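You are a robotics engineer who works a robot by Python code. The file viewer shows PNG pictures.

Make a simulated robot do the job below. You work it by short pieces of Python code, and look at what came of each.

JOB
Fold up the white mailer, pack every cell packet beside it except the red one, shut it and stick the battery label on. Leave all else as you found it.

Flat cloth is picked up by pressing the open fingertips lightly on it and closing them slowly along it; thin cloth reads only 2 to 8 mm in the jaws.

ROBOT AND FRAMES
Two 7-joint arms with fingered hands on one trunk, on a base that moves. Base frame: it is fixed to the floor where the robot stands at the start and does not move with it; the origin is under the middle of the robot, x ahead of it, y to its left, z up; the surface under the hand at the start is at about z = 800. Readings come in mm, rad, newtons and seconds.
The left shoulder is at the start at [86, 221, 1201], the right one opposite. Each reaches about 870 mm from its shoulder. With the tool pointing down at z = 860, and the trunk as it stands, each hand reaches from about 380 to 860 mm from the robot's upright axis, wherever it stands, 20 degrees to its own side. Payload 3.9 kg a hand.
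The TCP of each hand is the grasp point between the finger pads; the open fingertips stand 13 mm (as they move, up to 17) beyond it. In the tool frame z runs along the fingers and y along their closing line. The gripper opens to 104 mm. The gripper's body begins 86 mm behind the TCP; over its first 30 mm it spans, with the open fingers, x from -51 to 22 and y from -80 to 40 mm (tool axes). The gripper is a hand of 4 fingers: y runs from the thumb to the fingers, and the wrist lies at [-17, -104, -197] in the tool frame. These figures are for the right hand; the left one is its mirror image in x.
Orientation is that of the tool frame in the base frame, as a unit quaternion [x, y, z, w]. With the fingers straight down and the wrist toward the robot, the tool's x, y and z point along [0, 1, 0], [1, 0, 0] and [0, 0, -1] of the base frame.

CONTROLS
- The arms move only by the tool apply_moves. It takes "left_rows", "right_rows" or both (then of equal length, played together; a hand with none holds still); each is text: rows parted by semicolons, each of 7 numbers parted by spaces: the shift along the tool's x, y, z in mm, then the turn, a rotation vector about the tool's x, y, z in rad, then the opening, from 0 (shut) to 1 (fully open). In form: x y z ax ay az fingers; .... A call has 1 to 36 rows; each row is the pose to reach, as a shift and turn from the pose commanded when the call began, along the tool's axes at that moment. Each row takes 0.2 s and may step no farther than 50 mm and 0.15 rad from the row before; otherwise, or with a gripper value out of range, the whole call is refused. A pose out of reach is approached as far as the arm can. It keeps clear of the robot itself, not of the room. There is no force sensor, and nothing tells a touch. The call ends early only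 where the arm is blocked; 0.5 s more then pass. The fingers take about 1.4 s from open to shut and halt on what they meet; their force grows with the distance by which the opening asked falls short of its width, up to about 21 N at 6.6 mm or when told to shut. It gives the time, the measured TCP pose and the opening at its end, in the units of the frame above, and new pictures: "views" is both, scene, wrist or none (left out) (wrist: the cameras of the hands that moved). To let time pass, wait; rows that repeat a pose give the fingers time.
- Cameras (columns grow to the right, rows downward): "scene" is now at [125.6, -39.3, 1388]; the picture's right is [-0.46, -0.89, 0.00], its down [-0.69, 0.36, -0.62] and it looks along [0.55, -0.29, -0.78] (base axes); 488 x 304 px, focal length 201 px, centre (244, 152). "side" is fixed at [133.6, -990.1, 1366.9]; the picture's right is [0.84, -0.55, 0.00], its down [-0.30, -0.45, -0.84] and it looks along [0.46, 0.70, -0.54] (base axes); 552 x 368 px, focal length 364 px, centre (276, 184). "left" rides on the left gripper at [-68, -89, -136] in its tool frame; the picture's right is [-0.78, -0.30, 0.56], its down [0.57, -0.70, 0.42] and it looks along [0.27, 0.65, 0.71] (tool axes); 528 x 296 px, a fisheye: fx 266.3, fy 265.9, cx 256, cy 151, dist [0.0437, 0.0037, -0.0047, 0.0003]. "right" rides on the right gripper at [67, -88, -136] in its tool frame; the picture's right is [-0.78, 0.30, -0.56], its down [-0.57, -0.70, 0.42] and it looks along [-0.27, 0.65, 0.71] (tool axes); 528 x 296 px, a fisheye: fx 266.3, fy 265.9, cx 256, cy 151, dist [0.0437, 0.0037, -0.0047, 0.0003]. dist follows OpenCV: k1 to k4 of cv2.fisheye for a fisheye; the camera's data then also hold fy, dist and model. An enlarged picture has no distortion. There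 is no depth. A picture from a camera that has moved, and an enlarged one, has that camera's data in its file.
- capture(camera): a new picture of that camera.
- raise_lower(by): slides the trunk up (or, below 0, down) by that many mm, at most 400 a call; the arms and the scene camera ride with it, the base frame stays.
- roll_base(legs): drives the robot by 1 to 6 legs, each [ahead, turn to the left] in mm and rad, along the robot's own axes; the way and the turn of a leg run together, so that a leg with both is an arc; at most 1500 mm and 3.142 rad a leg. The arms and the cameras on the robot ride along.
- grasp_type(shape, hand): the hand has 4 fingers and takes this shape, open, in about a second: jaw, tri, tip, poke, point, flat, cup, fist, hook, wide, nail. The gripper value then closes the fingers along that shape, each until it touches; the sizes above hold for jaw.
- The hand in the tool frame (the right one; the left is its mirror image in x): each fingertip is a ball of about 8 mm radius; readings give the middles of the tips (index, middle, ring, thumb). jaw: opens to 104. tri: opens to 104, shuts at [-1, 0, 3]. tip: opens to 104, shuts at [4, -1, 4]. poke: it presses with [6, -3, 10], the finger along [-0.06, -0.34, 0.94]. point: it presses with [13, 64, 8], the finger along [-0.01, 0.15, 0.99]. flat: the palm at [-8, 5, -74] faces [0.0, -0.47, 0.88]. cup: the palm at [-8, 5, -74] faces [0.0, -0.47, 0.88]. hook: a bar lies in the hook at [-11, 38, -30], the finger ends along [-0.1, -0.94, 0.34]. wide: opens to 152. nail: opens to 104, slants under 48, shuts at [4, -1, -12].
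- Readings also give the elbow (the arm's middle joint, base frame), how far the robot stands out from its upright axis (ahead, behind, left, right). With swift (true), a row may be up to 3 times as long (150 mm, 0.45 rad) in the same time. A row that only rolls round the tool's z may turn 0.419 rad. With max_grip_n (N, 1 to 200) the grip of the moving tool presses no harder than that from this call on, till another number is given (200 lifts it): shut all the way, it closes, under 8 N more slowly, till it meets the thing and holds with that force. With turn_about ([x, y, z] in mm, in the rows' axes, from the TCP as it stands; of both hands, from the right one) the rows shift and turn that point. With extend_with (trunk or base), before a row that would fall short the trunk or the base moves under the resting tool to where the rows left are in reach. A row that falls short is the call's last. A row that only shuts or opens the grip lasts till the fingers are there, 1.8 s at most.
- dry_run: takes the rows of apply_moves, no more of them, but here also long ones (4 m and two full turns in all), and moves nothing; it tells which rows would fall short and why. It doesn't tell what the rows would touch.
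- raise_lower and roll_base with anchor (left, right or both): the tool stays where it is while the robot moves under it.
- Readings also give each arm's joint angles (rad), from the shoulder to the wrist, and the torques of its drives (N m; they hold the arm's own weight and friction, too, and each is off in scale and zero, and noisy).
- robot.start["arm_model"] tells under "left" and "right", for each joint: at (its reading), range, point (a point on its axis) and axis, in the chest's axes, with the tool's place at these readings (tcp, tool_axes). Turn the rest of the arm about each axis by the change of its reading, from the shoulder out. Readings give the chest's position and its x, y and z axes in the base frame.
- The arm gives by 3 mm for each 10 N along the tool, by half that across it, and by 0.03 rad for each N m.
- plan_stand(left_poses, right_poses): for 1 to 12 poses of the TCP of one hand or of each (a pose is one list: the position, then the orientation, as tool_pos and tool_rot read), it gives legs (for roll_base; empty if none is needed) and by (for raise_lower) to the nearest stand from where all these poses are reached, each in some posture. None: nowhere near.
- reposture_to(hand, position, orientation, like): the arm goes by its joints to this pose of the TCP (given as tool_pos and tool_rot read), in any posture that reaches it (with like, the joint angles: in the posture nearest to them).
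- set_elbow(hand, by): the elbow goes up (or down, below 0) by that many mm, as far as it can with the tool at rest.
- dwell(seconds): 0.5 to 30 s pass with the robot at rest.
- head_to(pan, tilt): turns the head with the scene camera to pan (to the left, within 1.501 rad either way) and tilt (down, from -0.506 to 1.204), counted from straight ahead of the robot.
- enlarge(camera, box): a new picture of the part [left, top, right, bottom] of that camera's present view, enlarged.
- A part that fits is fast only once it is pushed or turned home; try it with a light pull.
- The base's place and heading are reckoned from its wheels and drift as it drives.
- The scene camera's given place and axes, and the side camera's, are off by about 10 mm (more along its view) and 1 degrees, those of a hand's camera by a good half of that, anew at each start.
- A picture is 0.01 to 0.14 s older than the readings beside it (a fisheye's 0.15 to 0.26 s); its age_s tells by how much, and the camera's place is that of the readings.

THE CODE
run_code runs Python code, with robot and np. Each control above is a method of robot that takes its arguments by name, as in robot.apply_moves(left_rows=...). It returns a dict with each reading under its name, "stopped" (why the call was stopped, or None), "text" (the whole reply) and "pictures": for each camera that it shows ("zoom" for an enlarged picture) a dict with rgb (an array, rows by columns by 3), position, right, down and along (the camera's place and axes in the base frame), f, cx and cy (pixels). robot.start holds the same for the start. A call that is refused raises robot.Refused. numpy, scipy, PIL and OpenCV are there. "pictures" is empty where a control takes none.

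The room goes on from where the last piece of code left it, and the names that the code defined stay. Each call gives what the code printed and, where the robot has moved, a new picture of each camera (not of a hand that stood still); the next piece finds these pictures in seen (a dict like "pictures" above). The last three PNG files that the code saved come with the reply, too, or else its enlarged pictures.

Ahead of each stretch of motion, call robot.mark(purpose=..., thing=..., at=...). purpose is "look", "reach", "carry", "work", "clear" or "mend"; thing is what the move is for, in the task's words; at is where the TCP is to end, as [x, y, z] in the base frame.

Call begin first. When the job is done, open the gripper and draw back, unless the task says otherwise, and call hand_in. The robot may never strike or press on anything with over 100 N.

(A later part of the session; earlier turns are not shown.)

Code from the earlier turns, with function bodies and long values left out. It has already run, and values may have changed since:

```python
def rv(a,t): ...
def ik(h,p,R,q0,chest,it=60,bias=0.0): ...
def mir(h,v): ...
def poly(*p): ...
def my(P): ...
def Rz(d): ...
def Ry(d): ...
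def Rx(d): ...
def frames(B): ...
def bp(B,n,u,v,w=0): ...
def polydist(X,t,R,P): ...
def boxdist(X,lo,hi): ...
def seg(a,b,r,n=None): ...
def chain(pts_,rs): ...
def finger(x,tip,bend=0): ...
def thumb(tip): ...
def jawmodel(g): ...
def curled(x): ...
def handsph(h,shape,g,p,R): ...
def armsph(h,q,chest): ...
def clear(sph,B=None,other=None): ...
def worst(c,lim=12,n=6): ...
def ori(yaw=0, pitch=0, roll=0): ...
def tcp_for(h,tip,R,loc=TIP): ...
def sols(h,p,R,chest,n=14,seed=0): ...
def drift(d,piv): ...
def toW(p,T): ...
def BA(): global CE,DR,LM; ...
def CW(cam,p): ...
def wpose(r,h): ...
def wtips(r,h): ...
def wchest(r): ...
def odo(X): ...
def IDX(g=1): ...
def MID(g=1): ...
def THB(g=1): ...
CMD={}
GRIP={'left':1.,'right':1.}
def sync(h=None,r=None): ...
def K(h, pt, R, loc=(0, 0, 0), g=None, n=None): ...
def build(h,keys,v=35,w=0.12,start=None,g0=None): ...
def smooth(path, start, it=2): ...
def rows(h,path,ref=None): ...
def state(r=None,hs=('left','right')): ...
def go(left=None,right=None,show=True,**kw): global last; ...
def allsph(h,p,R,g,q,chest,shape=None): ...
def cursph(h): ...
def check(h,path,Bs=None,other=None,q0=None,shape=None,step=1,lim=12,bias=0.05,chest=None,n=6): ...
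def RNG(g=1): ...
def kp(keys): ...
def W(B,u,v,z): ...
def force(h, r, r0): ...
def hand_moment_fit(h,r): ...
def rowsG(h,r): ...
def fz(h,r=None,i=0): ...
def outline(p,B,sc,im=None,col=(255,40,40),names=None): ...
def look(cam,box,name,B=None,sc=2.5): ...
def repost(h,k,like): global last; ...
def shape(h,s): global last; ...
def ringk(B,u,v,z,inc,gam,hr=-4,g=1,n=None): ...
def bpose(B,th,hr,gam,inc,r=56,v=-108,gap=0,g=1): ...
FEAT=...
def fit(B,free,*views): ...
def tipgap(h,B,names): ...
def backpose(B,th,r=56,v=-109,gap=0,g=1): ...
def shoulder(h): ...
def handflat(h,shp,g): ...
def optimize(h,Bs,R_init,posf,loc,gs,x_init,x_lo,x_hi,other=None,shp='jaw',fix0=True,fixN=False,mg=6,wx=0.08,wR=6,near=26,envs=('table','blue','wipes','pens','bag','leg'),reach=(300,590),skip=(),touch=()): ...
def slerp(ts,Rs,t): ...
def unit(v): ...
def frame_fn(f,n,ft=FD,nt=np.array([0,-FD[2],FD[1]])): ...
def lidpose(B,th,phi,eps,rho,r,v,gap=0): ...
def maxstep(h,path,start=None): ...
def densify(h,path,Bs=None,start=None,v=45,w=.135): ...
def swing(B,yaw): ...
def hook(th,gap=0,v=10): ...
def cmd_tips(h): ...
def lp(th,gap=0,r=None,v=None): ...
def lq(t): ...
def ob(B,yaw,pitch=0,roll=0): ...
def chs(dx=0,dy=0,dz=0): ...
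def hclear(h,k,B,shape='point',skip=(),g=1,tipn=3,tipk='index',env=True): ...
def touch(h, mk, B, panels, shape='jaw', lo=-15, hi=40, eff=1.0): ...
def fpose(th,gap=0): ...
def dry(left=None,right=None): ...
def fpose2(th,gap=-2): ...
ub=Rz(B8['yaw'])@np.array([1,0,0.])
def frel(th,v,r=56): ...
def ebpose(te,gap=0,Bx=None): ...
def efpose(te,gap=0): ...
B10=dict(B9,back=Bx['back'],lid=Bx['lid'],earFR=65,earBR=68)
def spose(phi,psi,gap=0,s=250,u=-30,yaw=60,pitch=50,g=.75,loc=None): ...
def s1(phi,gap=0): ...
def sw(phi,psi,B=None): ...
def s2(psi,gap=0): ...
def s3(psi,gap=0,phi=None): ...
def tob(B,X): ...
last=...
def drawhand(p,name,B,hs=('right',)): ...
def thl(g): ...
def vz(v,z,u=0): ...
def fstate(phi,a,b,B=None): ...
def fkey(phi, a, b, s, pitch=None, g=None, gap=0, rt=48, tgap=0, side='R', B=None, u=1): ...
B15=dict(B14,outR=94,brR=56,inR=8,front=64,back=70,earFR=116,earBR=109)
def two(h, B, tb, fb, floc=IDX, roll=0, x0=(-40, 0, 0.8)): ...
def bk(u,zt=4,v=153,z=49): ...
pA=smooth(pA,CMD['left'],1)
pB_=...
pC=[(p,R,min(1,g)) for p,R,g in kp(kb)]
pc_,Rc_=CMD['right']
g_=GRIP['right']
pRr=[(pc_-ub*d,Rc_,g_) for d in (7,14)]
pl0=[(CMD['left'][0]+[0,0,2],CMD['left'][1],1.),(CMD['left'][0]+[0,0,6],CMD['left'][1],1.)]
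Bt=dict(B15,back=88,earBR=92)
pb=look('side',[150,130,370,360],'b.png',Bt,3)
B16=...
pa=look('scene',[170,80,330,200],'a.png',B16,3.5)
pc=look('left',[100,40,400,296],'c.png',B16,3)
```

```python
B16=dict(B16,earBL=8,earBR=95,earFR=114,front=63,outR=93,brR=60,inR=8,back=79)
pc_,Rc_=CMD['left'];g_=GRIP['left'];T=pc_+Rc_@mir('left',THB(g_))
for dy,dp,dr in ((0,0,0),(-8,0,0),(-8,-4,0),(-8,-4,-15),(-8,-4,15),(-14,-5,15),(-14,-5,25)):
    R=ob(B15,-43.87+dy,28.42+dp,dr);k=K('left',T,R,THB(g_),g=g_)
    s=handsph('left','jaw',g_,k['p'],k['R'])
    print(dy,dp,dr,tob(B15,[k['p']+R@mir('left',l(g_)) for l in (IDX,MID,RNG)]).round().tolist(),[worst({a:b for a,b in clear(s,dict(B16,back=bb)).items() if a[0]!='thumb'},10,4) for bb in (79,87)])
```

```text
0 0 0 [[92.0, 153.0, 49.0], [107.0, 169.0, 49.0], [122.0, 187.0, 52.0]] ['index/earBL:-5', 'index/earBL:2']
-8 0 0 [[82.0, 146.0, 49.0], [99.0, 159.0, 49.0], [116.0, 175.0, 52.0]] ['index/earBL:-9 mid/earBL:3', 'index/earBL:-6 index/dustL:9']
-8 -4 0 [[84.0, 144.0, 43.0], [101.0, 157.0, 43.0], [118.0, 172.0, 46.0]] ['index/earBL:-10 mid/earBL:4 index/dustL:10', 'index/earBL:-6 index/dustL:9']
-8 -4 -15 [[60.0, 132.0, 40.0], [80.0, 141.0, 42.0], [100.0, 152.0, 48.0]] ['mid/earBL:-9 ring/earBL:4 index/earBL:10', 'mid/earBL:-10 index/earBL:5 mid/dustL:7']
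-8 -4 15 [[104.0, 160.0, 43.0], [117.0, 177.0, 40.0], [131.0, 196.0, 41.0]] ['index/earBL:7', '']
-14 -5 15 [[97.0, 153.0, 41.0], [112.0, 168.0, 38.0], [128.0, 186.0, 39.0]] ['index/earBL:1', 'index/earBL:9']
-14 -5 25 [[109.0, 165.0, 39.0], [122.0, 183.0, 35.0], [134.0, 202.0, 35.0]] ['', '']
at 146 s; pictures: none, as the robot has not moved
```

```python
pP=kp([K('left',T,ob(B15,-43.87+dy,28.42+dp),THB(g_),g=g_,n=1) for dy,dp in ((-4.5,-1.5),(-9,-3))])
GF=.82;FM=(-40,52)
def frk(yaw,z=3.5,pitch=-25): return K('left',W(B15,*FM,z),ob(B15,yaw,pitch),MID(GF),g=GF,n=1)
ys=[]
for fa in (63,70,78,85,90):
    y=touch('left',lambda g:frk(-65+g,9),dict(B16,front=fa),['front','earFL'],lo=-10,hi=62);ys.append(-65+y)
print(np.round(ys,1))
y0=ys[0]+9
B17=dict(B16,back=83,earBL=12)
pQ=build('left',[K('left',W(B15,100,165,54),ob(B15,-46,24),IDX(.82),g=.82,n=2),K('left',W(B15,88,200,88),ob(B15,-40,14),IDX(GF),g=GF),K('left',W(B15,10,165,92),ob(B15,-32,-6),MID(GF),g=GF),K('left',W(B15,FM[0]-4,FM[1]+14,52),ob(B15,y0,-22),MID(GF),g=GF),frk(y0,22)],start=pP[-1][:2],g0=g_,v=38,w=.125)
pQ=smooth(pQ,pP[-1][:2],1)
yy=np.linspace(y0,ys[-1]-1,8)[1:]
pW=kp([frk(y0,10),frk(y0-1,3.5)]+[frk(y) for y in yy])
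oR=cursph('right')
print('P');q=check('left',pP,B17,oR,lim=12)
print('Q');q=check('left',pQ,B17,oR,q0=q,lim=20)
print('W');q=check('left',pW,[B17]*2+[dict(B17,front=float(np.interp(-y,[-a for a in ys],(63,70,78,85,90)))) for y in yy],oR,q0=q,lim=30,n=9)
print(tob(B15,[pW[-1][0]+pW[-1][1]@mir('left',l(GF)) for l in (IDX,MID,RNG,THB)]).round().tolist())
print(maxstep('left',pP+pQ+pW));dry(left=pP+pQ+pW)
```

```text
[-34.5 -41.3 -50.4 -58.2 -64.3]
P
0 [ 442. -350.  827.] [ 0.4  1.1 -1.   2.   0.7 -0.2  0.2]  thumb/inL:-9 thumb/table:-6 index/earBL:-4 index/dustL:10 wrist/card:12
1 [ 440. -353.  826.] [ 0.5  1.1 -1.1  2.   0.9 -0.1  0.1]  index/earBL:-10 thumb/inL:-9 thumb/table:-6 wrist/card:3 index/dustL:8 mid/earBL:10
Q
0 [ 447. -343.  832.] [ 0.5  1.1 -1.   2.   0.8 -0.2  0.2]  thumb/inL:-3 thumb/table:-0 index/earBL:2 wrist/card:7 index/dustL:14
1 [ 450. -332.  841.] [ 0.4  1.1 -0.9  2.   0.8 -0.3  0.2]  thumb/inL:7 thumb/table:10 index/earBL:11 wrist/card:14
2 [ 445. -316.  858.] [ 0.4  1.2 -0.9  2.1  0.7 -0.4  0.3]  index/earBL:18
3 [ 433. -306.  875.] [ 0.4  1.2 -0.8  2.2  0.7 -0.6  0.4]  
4 [ 412. -312.  885.] [ 0.4  1.2 -0.8  2.3  0.7 -0.7  0.5]  index/dustL:11
5 [ 388. -325.  890.] [ 0.4  1.2 -0.8  2.3  0.7 -0.9  0.6]  index/dustL:7 mid/dustL:14 palm/dustL:19
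6 [ 363. -338.  896.] [ 0.5  1.1 -0.9  2.4  0.7 -1.1  0.7]  mid/dustL:14 ring/dustL:16 palm/dustL:20
7 [ 341. -354.  898.] [ 0.5  1.1 -0.9  2.4  0.7 -1.2  0.7]  ring/dustL:14
8 [ 324. -377.  894.] [ 0.6  1.  -1.   2.4  0.7 -1.4  0.8]  
9 [ 309. -403.  888.] [ 0.7  0.9 -1.1  2.4  0.7 -1.5  0.9]  
10 [ 295. -428.  881.] [ 0.7  0.8 -1.1  2.3  0.7 -1.5  1. ]  
11 [ 285. -452.  869.] [ 0.8  0.7 -1.2  2.3  0.8 -1.6  1.1]  thumb/front:20
12 [ 285. -469.  847.] [ 0.9  0.6 -1.3  2.2  0.8 -1.5  1.1]  thumb/front:9 index/base:11 mid/base:11 index/table:13 mid/table:13 ring/base:14
W
0 [ 285. -469.  835.] [ 0.9  0.6 -1.3  2.1  0.8 -1.5  1.1]  index/base:-1 mid/base:-1 index/table:1 mid/table:1 ring/base:2 thumb/front:3 ring/table:5 index/front:17 mid/front:26
1 [ 285. -468.  828.] [ 0.9  0.6 -1.4  2.1  0.8 -1.5  1.1]  index/base:-8 mid/base:-8 index/table:-5 mid/table:-5 ring/base:-4 ring/table:-1 thumb/front:-1 index/front:16 mid/front:26
2 [ 286. -465.  828.] [ 0.9  0.7 -1.4  2.1  0.8 -1.4  1.1]  index/base:-8 mid/base:-8 index/table:-5 mid/table:-5 ring/base:-4 thumb/front:-3 ring/table:-1 index/front:14 thumb/earFL:20
3 [ 288. -461.  828.] [ 1.   0.7 -1.4  2.1  0.9 -1.4  1. ]  index/base:-8 mid/base:-8 index/table:-5 mid/table:-5 thumb/front:-4 ring/base:-4 ring/table:-1 thumb/earFL:12 index/front:12
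4 [ 290. -457.  828.] [ 1.   0.7 -1.4  2.1  0.9 -1.3  0.9]  index/base:-8 mid/base:-8 index/table:-5 mid/table:-5 ring/base:-4 thumb/front:-3 ring/table:-1 thumb/earFL:6 index/front:11
5 [ 293. -453.  828.] [ 1.   0.7 -1.4  2.1  0.9 -1.3  0.8]  index/base:-8 mid/base:-8 index/table:-5 mid/table:-5 ring/base:-4 thumb/front:-2 ring/table:-1 thumb/earFL:2 index/front:9
6 [ 296. -450.  828.] [ 1.   0.7 -1.4  2.1  1.  -1.3  0.7]  index/base:-8 mid/base:-8 index/table:-5 mid/table:-5 ring/base:-4 thumb/front:-3 ring/table:-1 thumb/earFL:-1 index/front:8
7 [ 299. -447.  828.] [ 1.1  0.7 -1.4  2.1  1.  -1.2  0.5]  index/base:-8 mid/base:-8 index/table:-5 mid/table:-5 ring/base:-4 thumb/front:-3 thumb/earFL:-2 ring/table:-1 index/front:7
8 [ 303. -444.  828.] [ 1.1  0.7 -1.4  2.1  1.  -1.2  0.4]  index/base:-8 mid/base:-8 index/table:-5 mid/table:-5 ring/base:-4 thumb/front:-4 thumb/earFL:-4 ring/table:-1 index/front:5
[[-60.0, 43.0, 4.0], [-40.0, 52.0, 4.0], [-18.0, 60.0, 7.0], [-88.0, 129.0, 48.0]]
(30.3, 0.099)
dry: every row is in reach
at 146 s; pictures: scene, side
```

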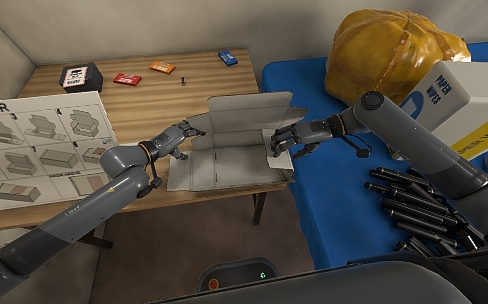

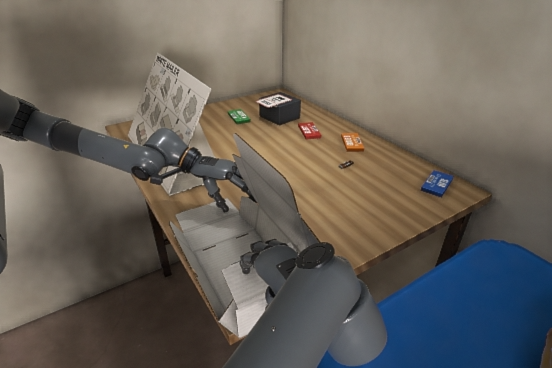

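```python
pP=kp([K('left',T,ob(B15,-43.87+dy,28.42+dp,dr),THB(g_),g=g_,n=1) for dy,dp,dr in ((.5,-1,-4),(1,-2,-8))])
print(tob(B15,[pP[-1][0]+pP[-1][1]@mir('left',l(g_)) for l in (IDX,MID,RNG,THB)]).round().tolist())
FM=(-40,42)
pQ=build('left',[K('left',W(B15,102,165,56),ob(B15,-41,24),IDX(.82),g=.82,n=2),K('left',W(B15,84,204,88),ob(B15,-36,14),IDX(GF),g=GF),K('left',W(B15,2,172,90),ob(B15,-31,-6),MID(GF),g=GF),K('left',W(B15,FM[0]-4,FM[1]+14,52),ob(B15,y0,-22),MID(GF),g=GF),frk(y0,22)],start=pP[-1][:2],g0=g_,v=38,w=.125)
pQ=smooth(pQ,pP[-1][:2],1)
pW=kp([frk(y0,10),frk(y0-1,3.5)]+[frk(y) for y in yy])
print('P');q=check('left',pP,B17,oR,lim=30)
print('Q');q=check('left',pQ,B17,oR,q0=q,lim=20)
q=np.array(last['left_joint angles']);mc=99
for p,R,g in pP+pQ:
    q,e=ik('left',p,R,q,wchest(last),it=25,bias=.05);mc=min(mc,min(v for (a,b),v in clear(allsph('left',p,R,g,q,wchest(last))).items() if b=='card'))
print('card',mc,maxstep('left',pP+pQ+pW))
if mc>14 and dry(left=pP+pQ+pW):
    robot.mark(purpose='work',thing='back wall of the white mailer',at=odo(pP[-1][0]))
    go(left=pP,show=False)
    p0=look('scene',[170,80,330,200],'c.png',B17,3)
    robot.mark(purpose='work',thing='front wall of the white mailer',at=odo(pW[-1][0]))
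    go(left=pQ+pW)
    print(fz('right',i=1),fz('left',i=1));print(tob(B15,wtips(last,'left')).round(1))
    Bt=dict(B17,front=88,earFR=92)
    pa=look('scene',[170,80,330,200],'a.png',Bt,3.5);pb=look('side',[150,130,370,360],'b.png',Bt,3)
```

```text
[[83.0, 144.0, 45.0], [100.0, 159.0, 46.0], [117.0, 174.0, 50.0], [36.0, 222.0, 4.0]]
P
0 [ 442. -350.  828.] [ 0.3  1.  -0.9  2.   0.6 -0.2  0.2]  thumb/inL:-9 thumb/table:-6 index/earBL:-5 index/dustL:10 mid/earBL:14 thumb/brL:16
1 [ 440. -352.  827.] [ 0.4  1.1 -1.   2.   0.7 -0.2  0.2]  index/earBL:-10 thumb/inL:-9 thumb/table:-6 index/dustL:8 mid/earBL:9 thumb/brL:16
Q
0 [ 446. -344.  833.] [ 0.3  1.  -0.9  2.   0.6 -0.3  0.2]  thumb/inL:-2 thumb/table:1 index/earBL:3 index/dustL:12
1 [ 448. -333.  842.] [ 0.3  1.  -0.8  2.   0.6 -0.4  0.3]  thumb/inL:9 thumb/table:12 index/earBL:13 index/dustL:19
2 [ 441. -316.  859.] [ 0.2  1.1 -0.8  2.1  0.6 -0.5  0.4]  index/earBL:18
3 [ 425. -306.  876.] [ 0.3  1.1 -0.7  2.2  0.6 -0.7  0.4]  
4 [ 397. -312.  886.] [ 0.3  1.1 -0.7  2.3  0.6 -0.8  0.5]  index/dustL:13
5 [ 364. -328.  892.] [ 0.3  1.1 -0.8  2.4  0.6 -1.1  0.6]  
6 [ 336. -348.  896.] [ 0.4  1.  -0.8  2.4  0.6 -1.3  0.7]  
7 [ 318. -374.  893.] [ 0.5  0.9 -0.9  2.4  0.6 -1.4  0.8]  
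8 [ 305. -404.  887.] [ 0.6  0.8 -1.   2.4  0.6 -1.5  0.9]  
9 [ 293. -434.  881.] [ 0.7  0.7 -1.1  2.3  0.7 -1.6  1. ]  
10 [ 284. -460.  869.] [ 0.8  0.6 -1.2  2.2  0.7 -1.6  1.1]  
11 [ 284. -479.  847.] [ 0.8  0.6 -1.3  2.1  0.8 -1.6  1.1]  thumb/front:9 index/base:11 mid/base:11 index/table:13 mid/table:13 ring/base:14
card 17.09936263541867 (37.5, 0.12)
dry: every row is in reach
left tcp [ 302.6 -458.4  834.4] err [ 0.6 -4.6  6.3] rot err [-2.  -0.9  0.5] w 81.6 q [ 0.78  0.6  -1.18  2.09  0.87 -1.45  0.31] el [213.0, -97.3, 1030.5] 
   tips [[308.2, -505.5, 810.7], [326.8, -491.7, 812.9], [350.2, -487.5, 814.7], [285.7, -421.7, 847.6]] loc [[-12.2, 51.5, 4.0], [10.2, 45.1, 4.4], [33.5, 48.7, 0.9], [-2.2, -42.3, 3.5]] tau [5.85, 1.79, 0.74, 1.7, 0.71, -1.44, -0.16]
chest z 1194.1 clock 151.4 stopped None
resid [-0.02 -0.1   0.18] Jz [0.17 0.06 0.01] Fz -0.3 resid [-1.45  1.74  0.24] Jz [-0.07  0.06  0.  ] Fz 23.5
[[-59.   26.1  10.7]
 [-41.3  41.1  12.9]
 [-18.2  46.8  14.7]
 [-86.7 108.4  47.6]]
at 151 s; pictures: scene, left, side, c.png, a.png, b.png
```

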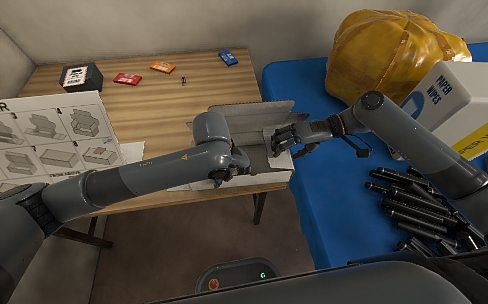

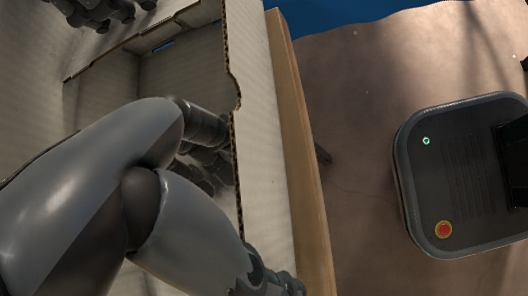

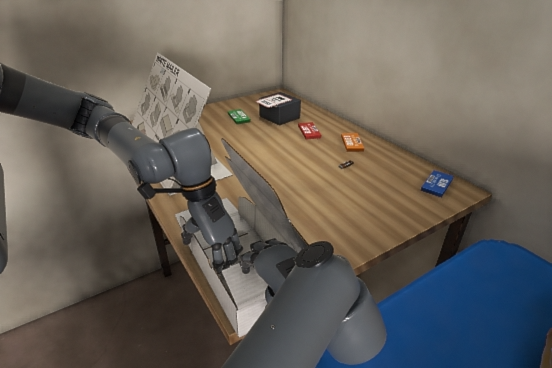

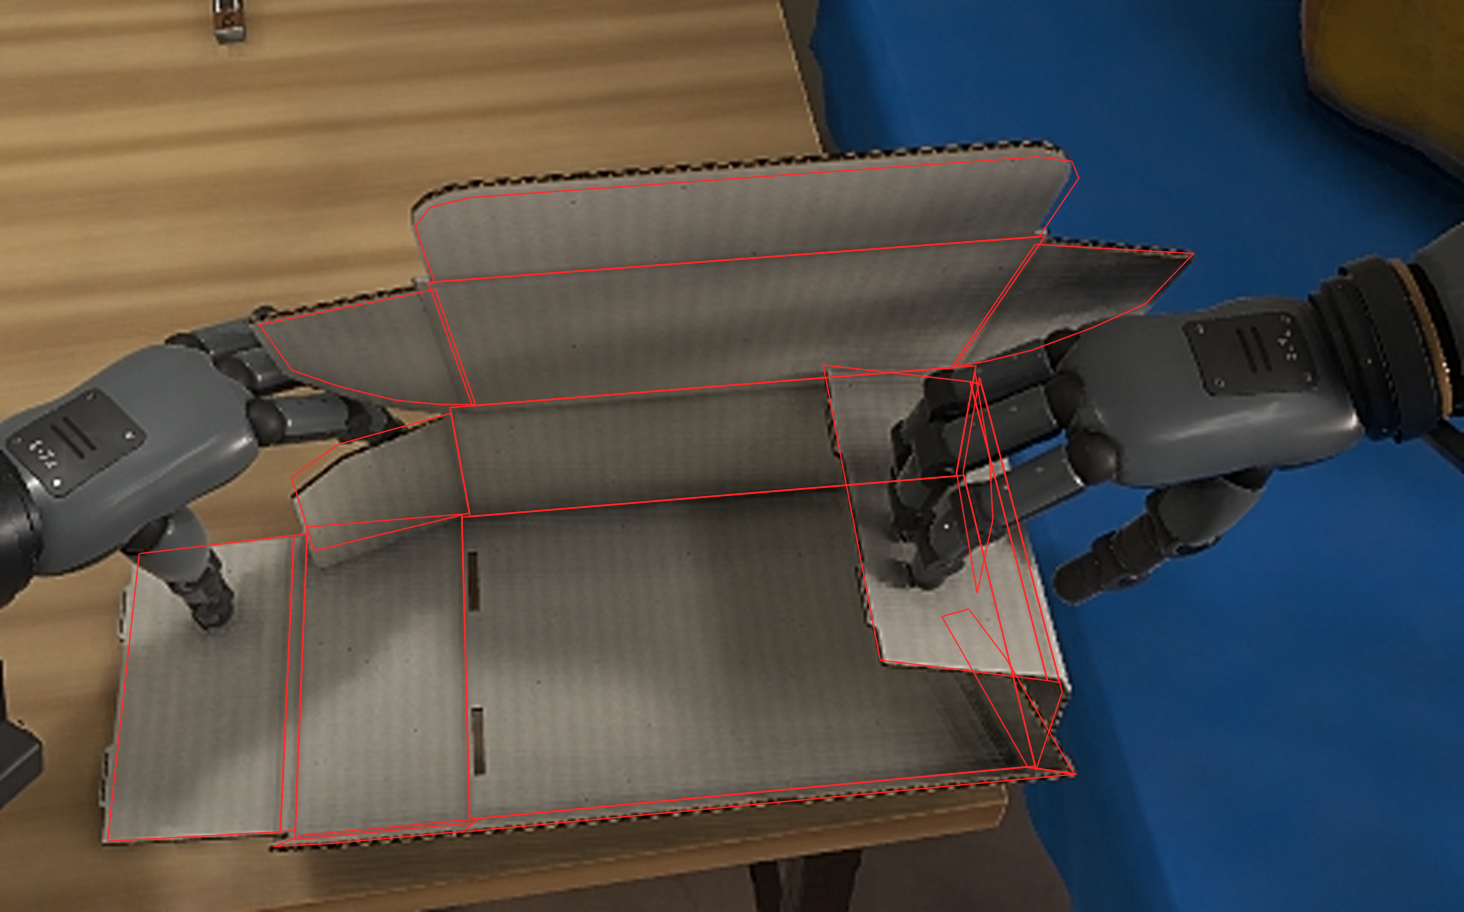

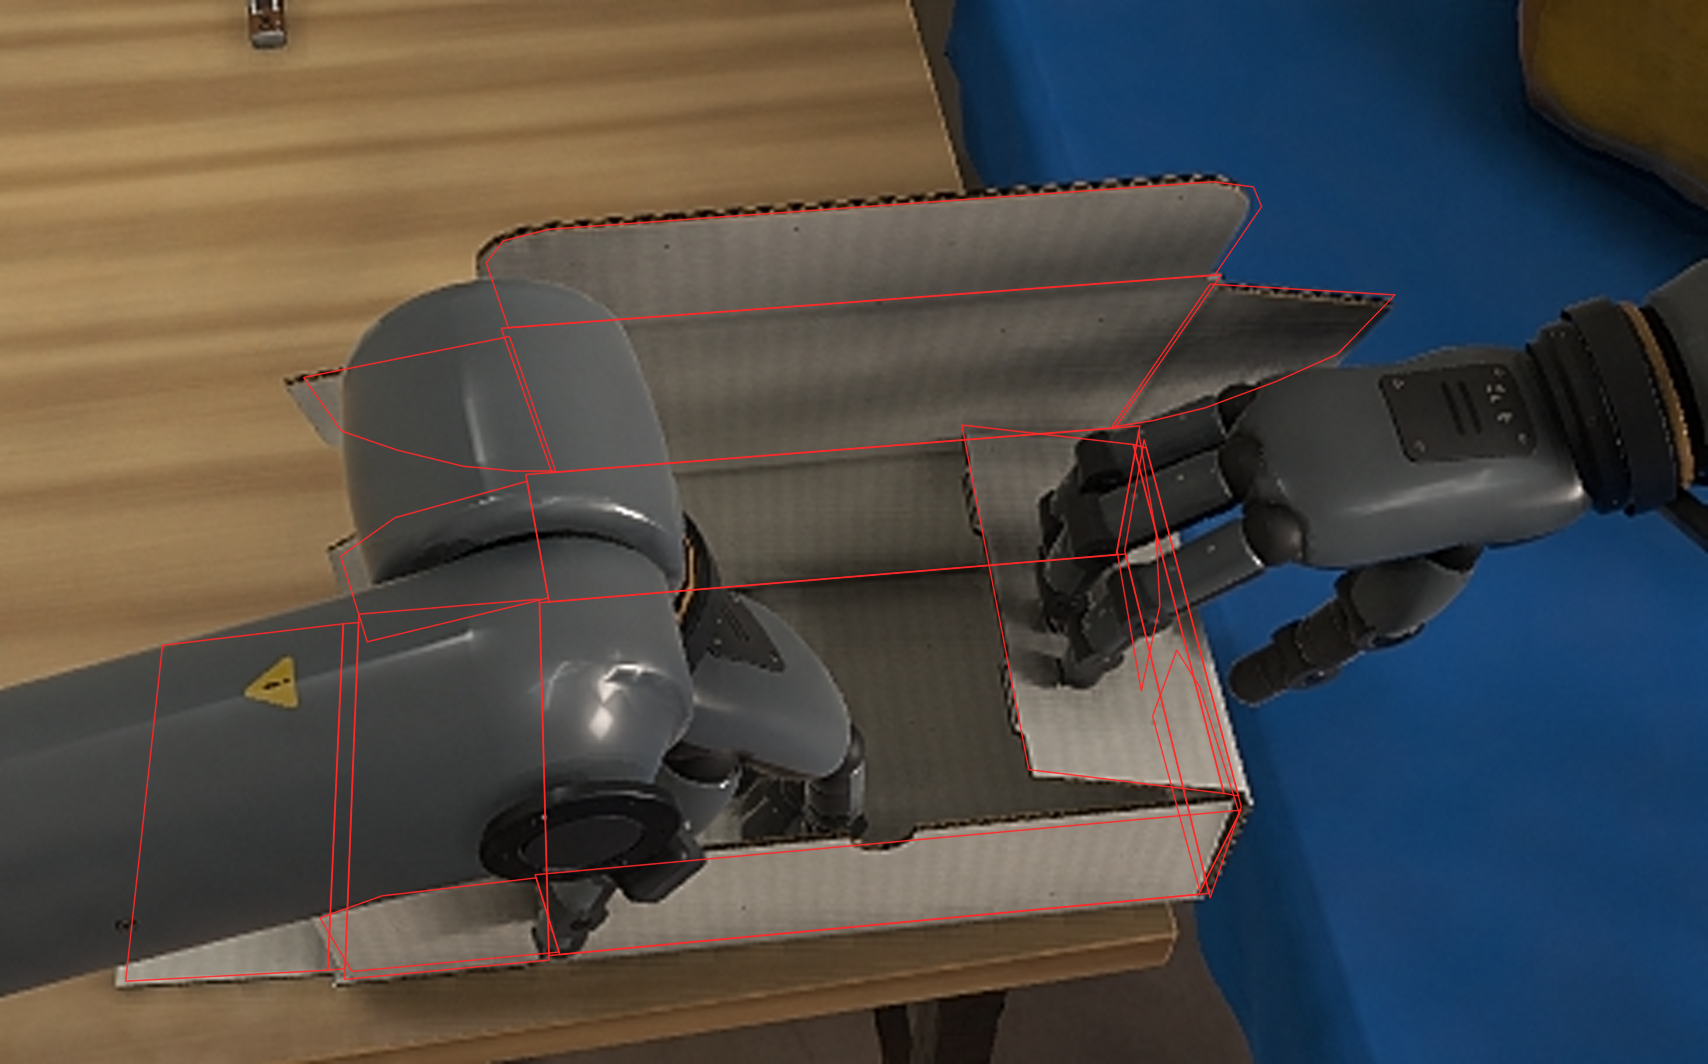

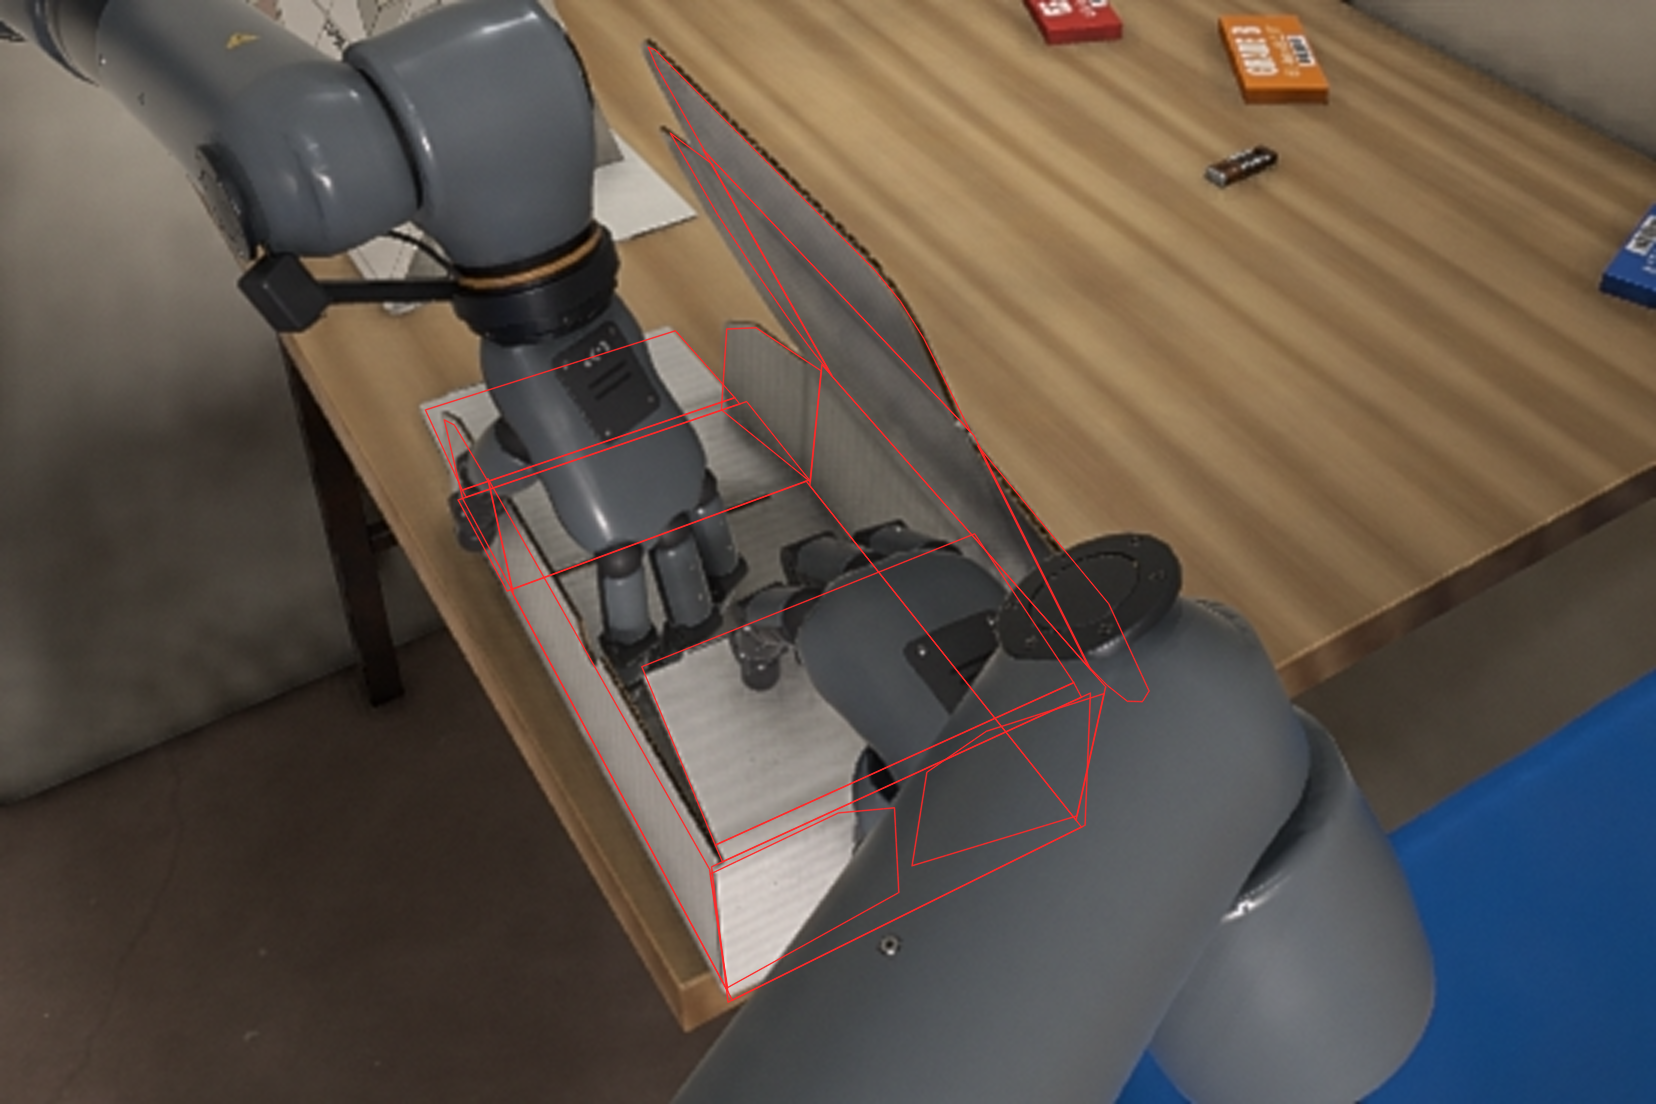

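```python
B18=dict(B17,front=90,earFR=90,earBR=92,back=83.5,x=B17['x']-.7)
pc=look('left',[40,0,300,130],'c.png',B18,3);pa=look('scene',[255,150,305,190],'a.png',B18,3);pd=look('right',[60,100,300,296],'b.png',B18,3)
```

```text
at 151 s; pictures: c.png, a.png, b.png
```

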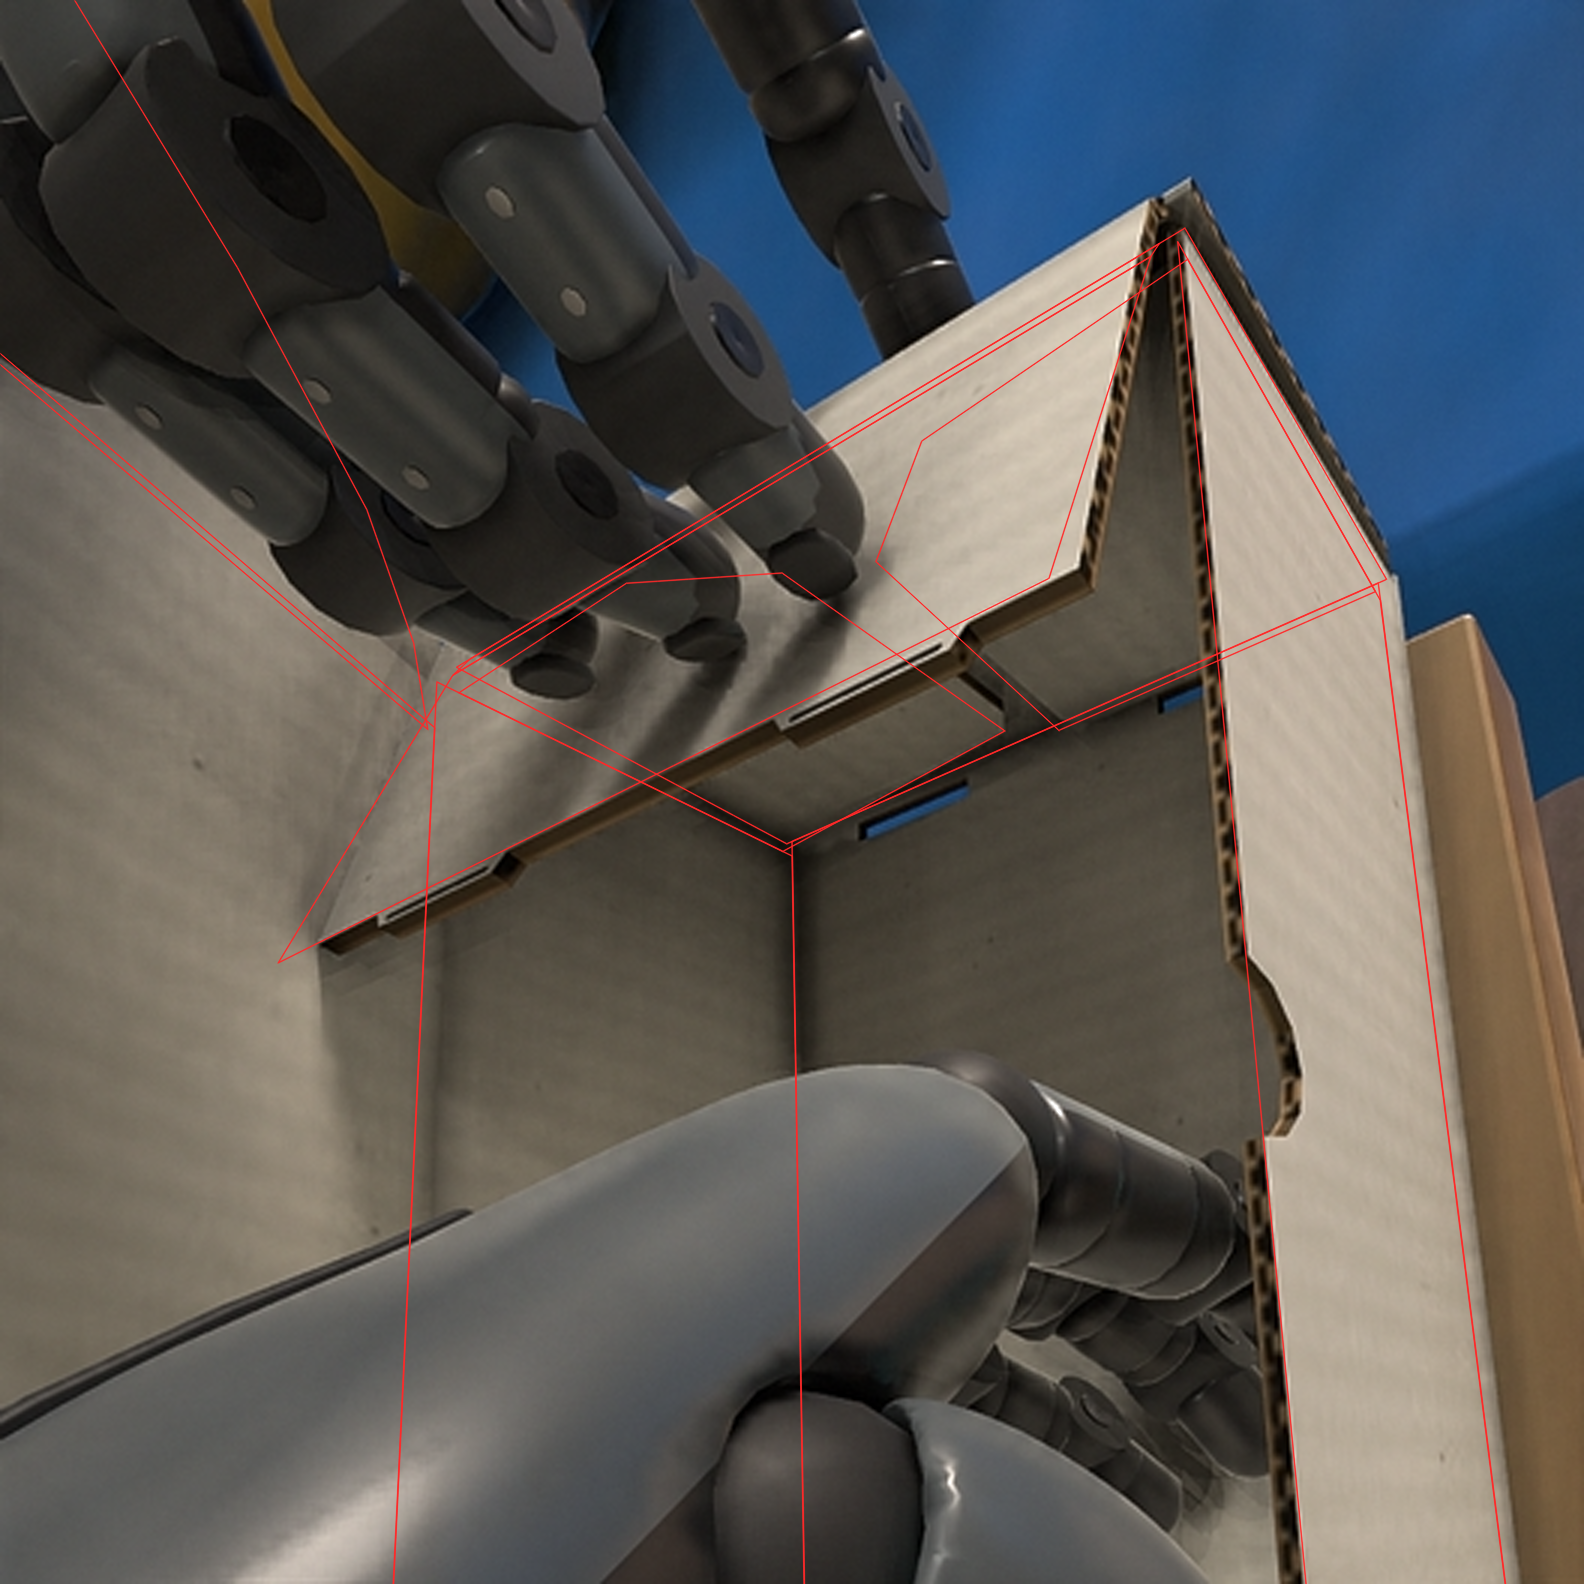

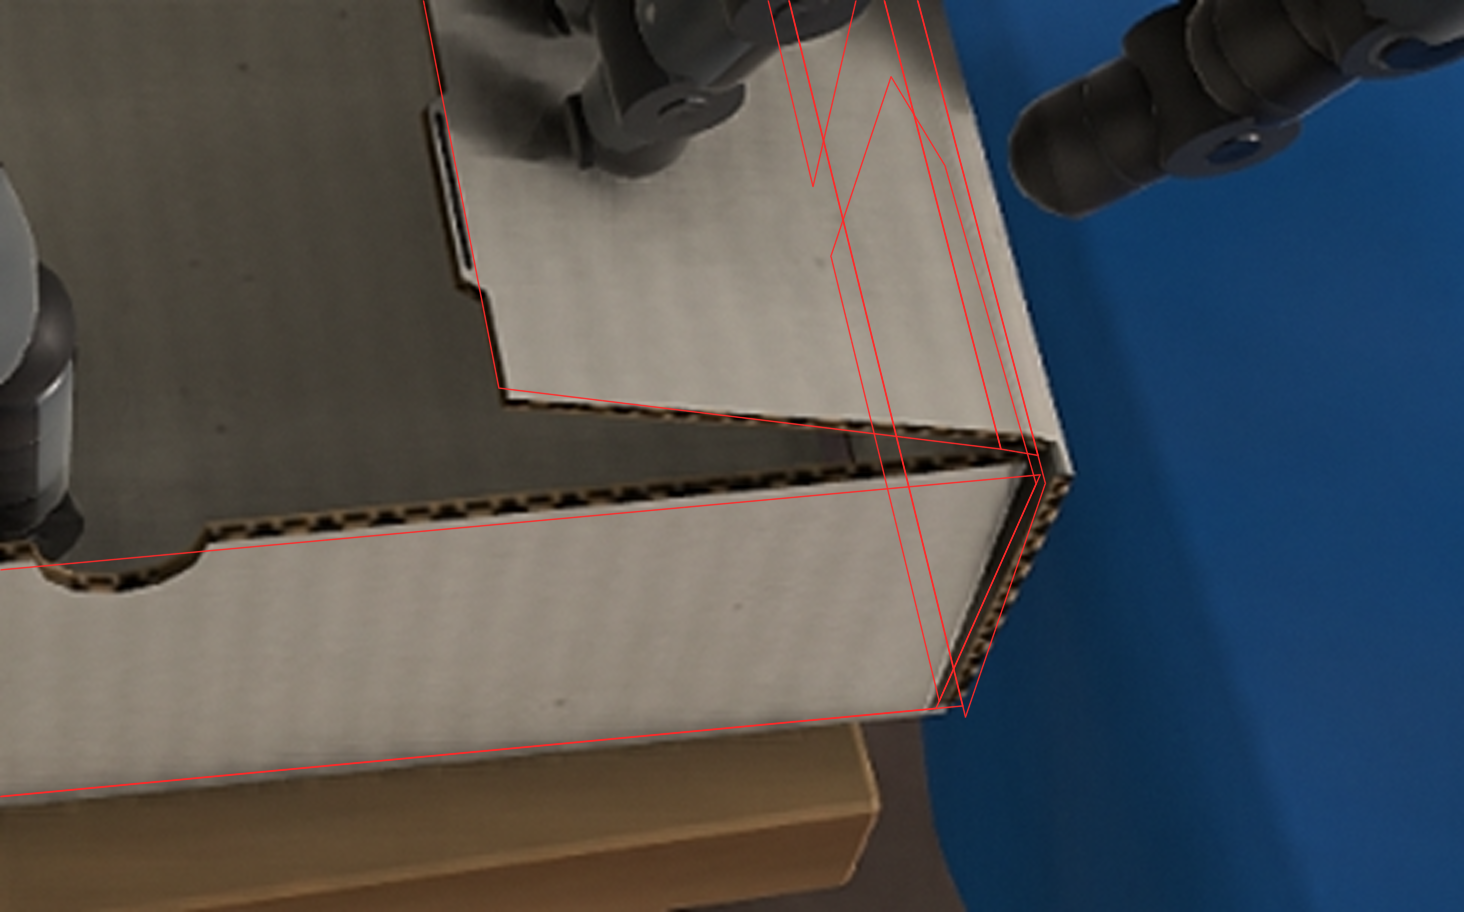

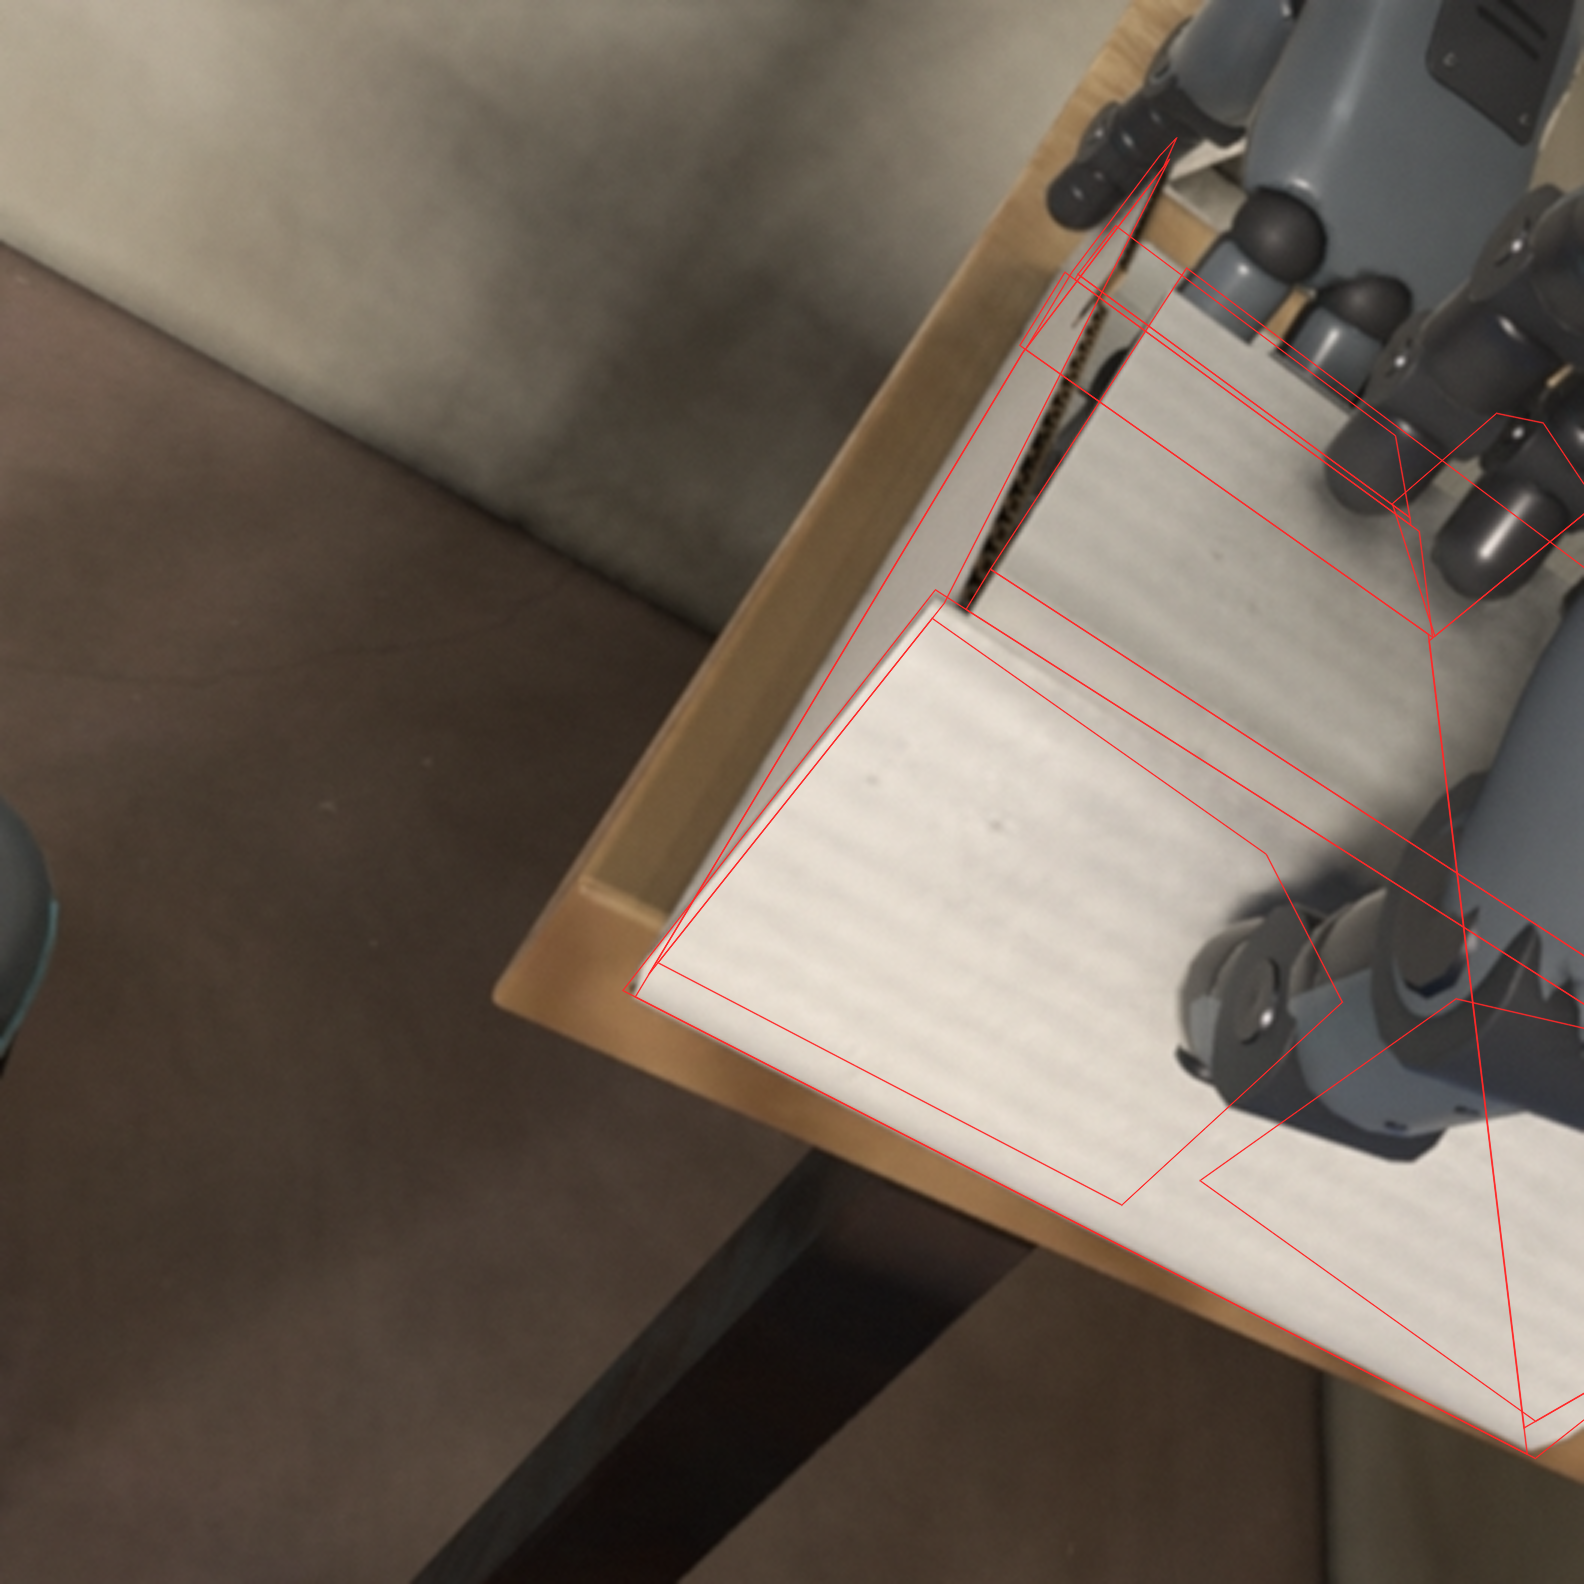

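```python
B19=dict(B18,x=364.9,y=-534.6,front=88,back=84)
B10=dict(B10,x=B19['x'],y=B19['y'])
plan=[dict(phi=91,a=70,b=6,s=241,rt=52,tgap=5),dict(phi=91,a=80,b=6,s=241,rt=50,tgap=4),dict(phi=90,a=90,b=6,s=241,rt=48,tgap=3),dict(phi=90,a=92,b=14,s=242,rt=46,tgap=2),dict(phi=90,a=92,b=24,s=243,rt=44,tgap=1.5),dict(phi=90,a=92,b=34,s=243,rt=42,tgap=1)]
ks=[fkey(B=B19,u=-9,**d) for d in plan];print([k[2:] for k in ks])
pV=kp([k[0] for k in ks]);BsV=[k[1] for k in ks]
pV,BsV=densify('right',pV,BsV)
pl=kp([frk(yy[-1]+2),frk(yy[-1]+4)])
check('right',pV,BsV,cursph('left'),lim=14);print(maxstep('right',pV))
if dry(right=pV,left=pl):
    robot.mark(purpose='work',thing='right side wall of the white mailer',at=odo(pV[-1][0]))
    go(right=pV,left=pl);print(fz('left',i=1),fz('right',i=1));print(tob(B19,wtips(last,'right')).round(1))
    Bt=BsV[-1]
    pc=look('left',[40,0,300,130],'c.png',Bt,3);pa=look('scene',[230,110,330,200],'a.png',Bt,3)
```

```text
[(33, 0.56, [-9.0, -69.0, 94.0]), (27, 0.54, [-9.0, -66.0, 85.0]), (23, 0.52, [-9.0, -66.0, 77.0]), (18, 0.5, [-9.0, -65.0, 68.0]), (13, 0.47, [-9.0, -66.0, 60.0]), (8, 0.43, [-9.0, -69.0, 52.0])]
0 [ 339. -635.  877.] [-0.   1.  -0.1  1.9  2.1 -1.2 -1.3]  index/inR:-1 mid/inR:-1 ring/inR:3 thumb/outR:5 thumb/earFR:8 palm/dustR:13
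1 [ 339. -633.  872.] [-0.   1.  -0.1  2.   2.  -1.2 -1.3]  index/inR:-1 mid/inR:-1 ring/inR:3 thumb/outR:4 thumb/earFR:6 thumb/brR:14
2 [ 339. -633.  867.] [ 0.   1.  -0.2  2.   1.9 -1.2 -1.2]  mid/inR:-1 index/inR:-1 thumb/outR:2 ring/inR:3 thumb/earFR:6 thumb/brR:13
3 [ 339. -631.  861.] [ 0.   1.  -0.2  2.   1.9 -1.2 -1.1]  index/inR:-1 mid/inR:-1 thumb/outR:1 ring/inR:2 thumb/earFR:5 palm/dustR:8
4 [ 339. -631.  856.] [ 0.1  1.1 -0.3  2.1  1.8 -1.2 -1. ]  mid/inR:-1 index/inR:-1 thumb/outR:1 ring/inR:2 palm/dustR:3 thumb/earFR:4
5 [ 339. -632.  851.] [ 0.1  1.1 -0.3  2.1  1.7 -1.2 -1. ]  mid/inR:-1 index/inR:-1 thumb/outR:-0 palm/dustR:0 ring/inR:2 thumb/earFR:4
(7.8, 0.092)
dry: every row is in reach
left tcp [ 298.7 -460.7  834.1] err [-0.8 -5.   6. ] rot err [-2.  -0.8  0.2] w 80.6 q [ 0.76  0.6  -1.18  2.09  0.84 -1.46  0.37] el [212.1, -96.9, 1027.3] 
   tips [[306.4, -507.3, 811.3], [326.6, -493.8, 812.6], [344.1, -481.9, 816.3], [279.1, -419.4, 850.8]] loc [[-12.9, 50.7, 3.4], [11.1, 46.9, 3.6], [32.0, 42.4, 1.4], [-0.1, -48.6, 2.3]] tau [7.39, 1.72, 1.82, 2.11, 0.23, -1.3, 0.05]
right tcp [ 338.7 -630.7  853. ] err [-0.   1.2  1.6] rot err [ 0.2 -0.1  0. ] w 39.0 q [ 0.15  1.17 -0.39  2.11  1.74 -1.08 -0.98] el [37.0, -911.2, 1076.3] 
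   tips [[331.4, -603.1, 853.9], [351.5, -603.6, 854.2], [371.1, -609.0, 855.6], [336.8, -658.6, 846.2]] loc [[9.0, 26.9, 2.9], [-11.1, 27.7, 2.8], [-31.0, 23.8, 0.8], [0.2, -28.7, 2.8]] tau [7.59, 7.88, 6.42, 4.58, -0.06, 0.49, 0.09]
chest z 1194.1 clock 153.1 stopped None
resid [-0.99  1.61  0.03] Jz [-0.08  0.06  0.  ] Fz 18.0 resid [-0.02 -0.3   0.15] Jz [0.07 0.09 0.  ] Fz -2.2
[[ -29.1  -70.5   53.9]
 [  -9.   -69.7   54.2]
 [  10.9  -73.8   55.6]
 [ -20.3 -125.5   46.2]]
at 153 s; pictures: scene, right, left, side, c.png, a.png
```

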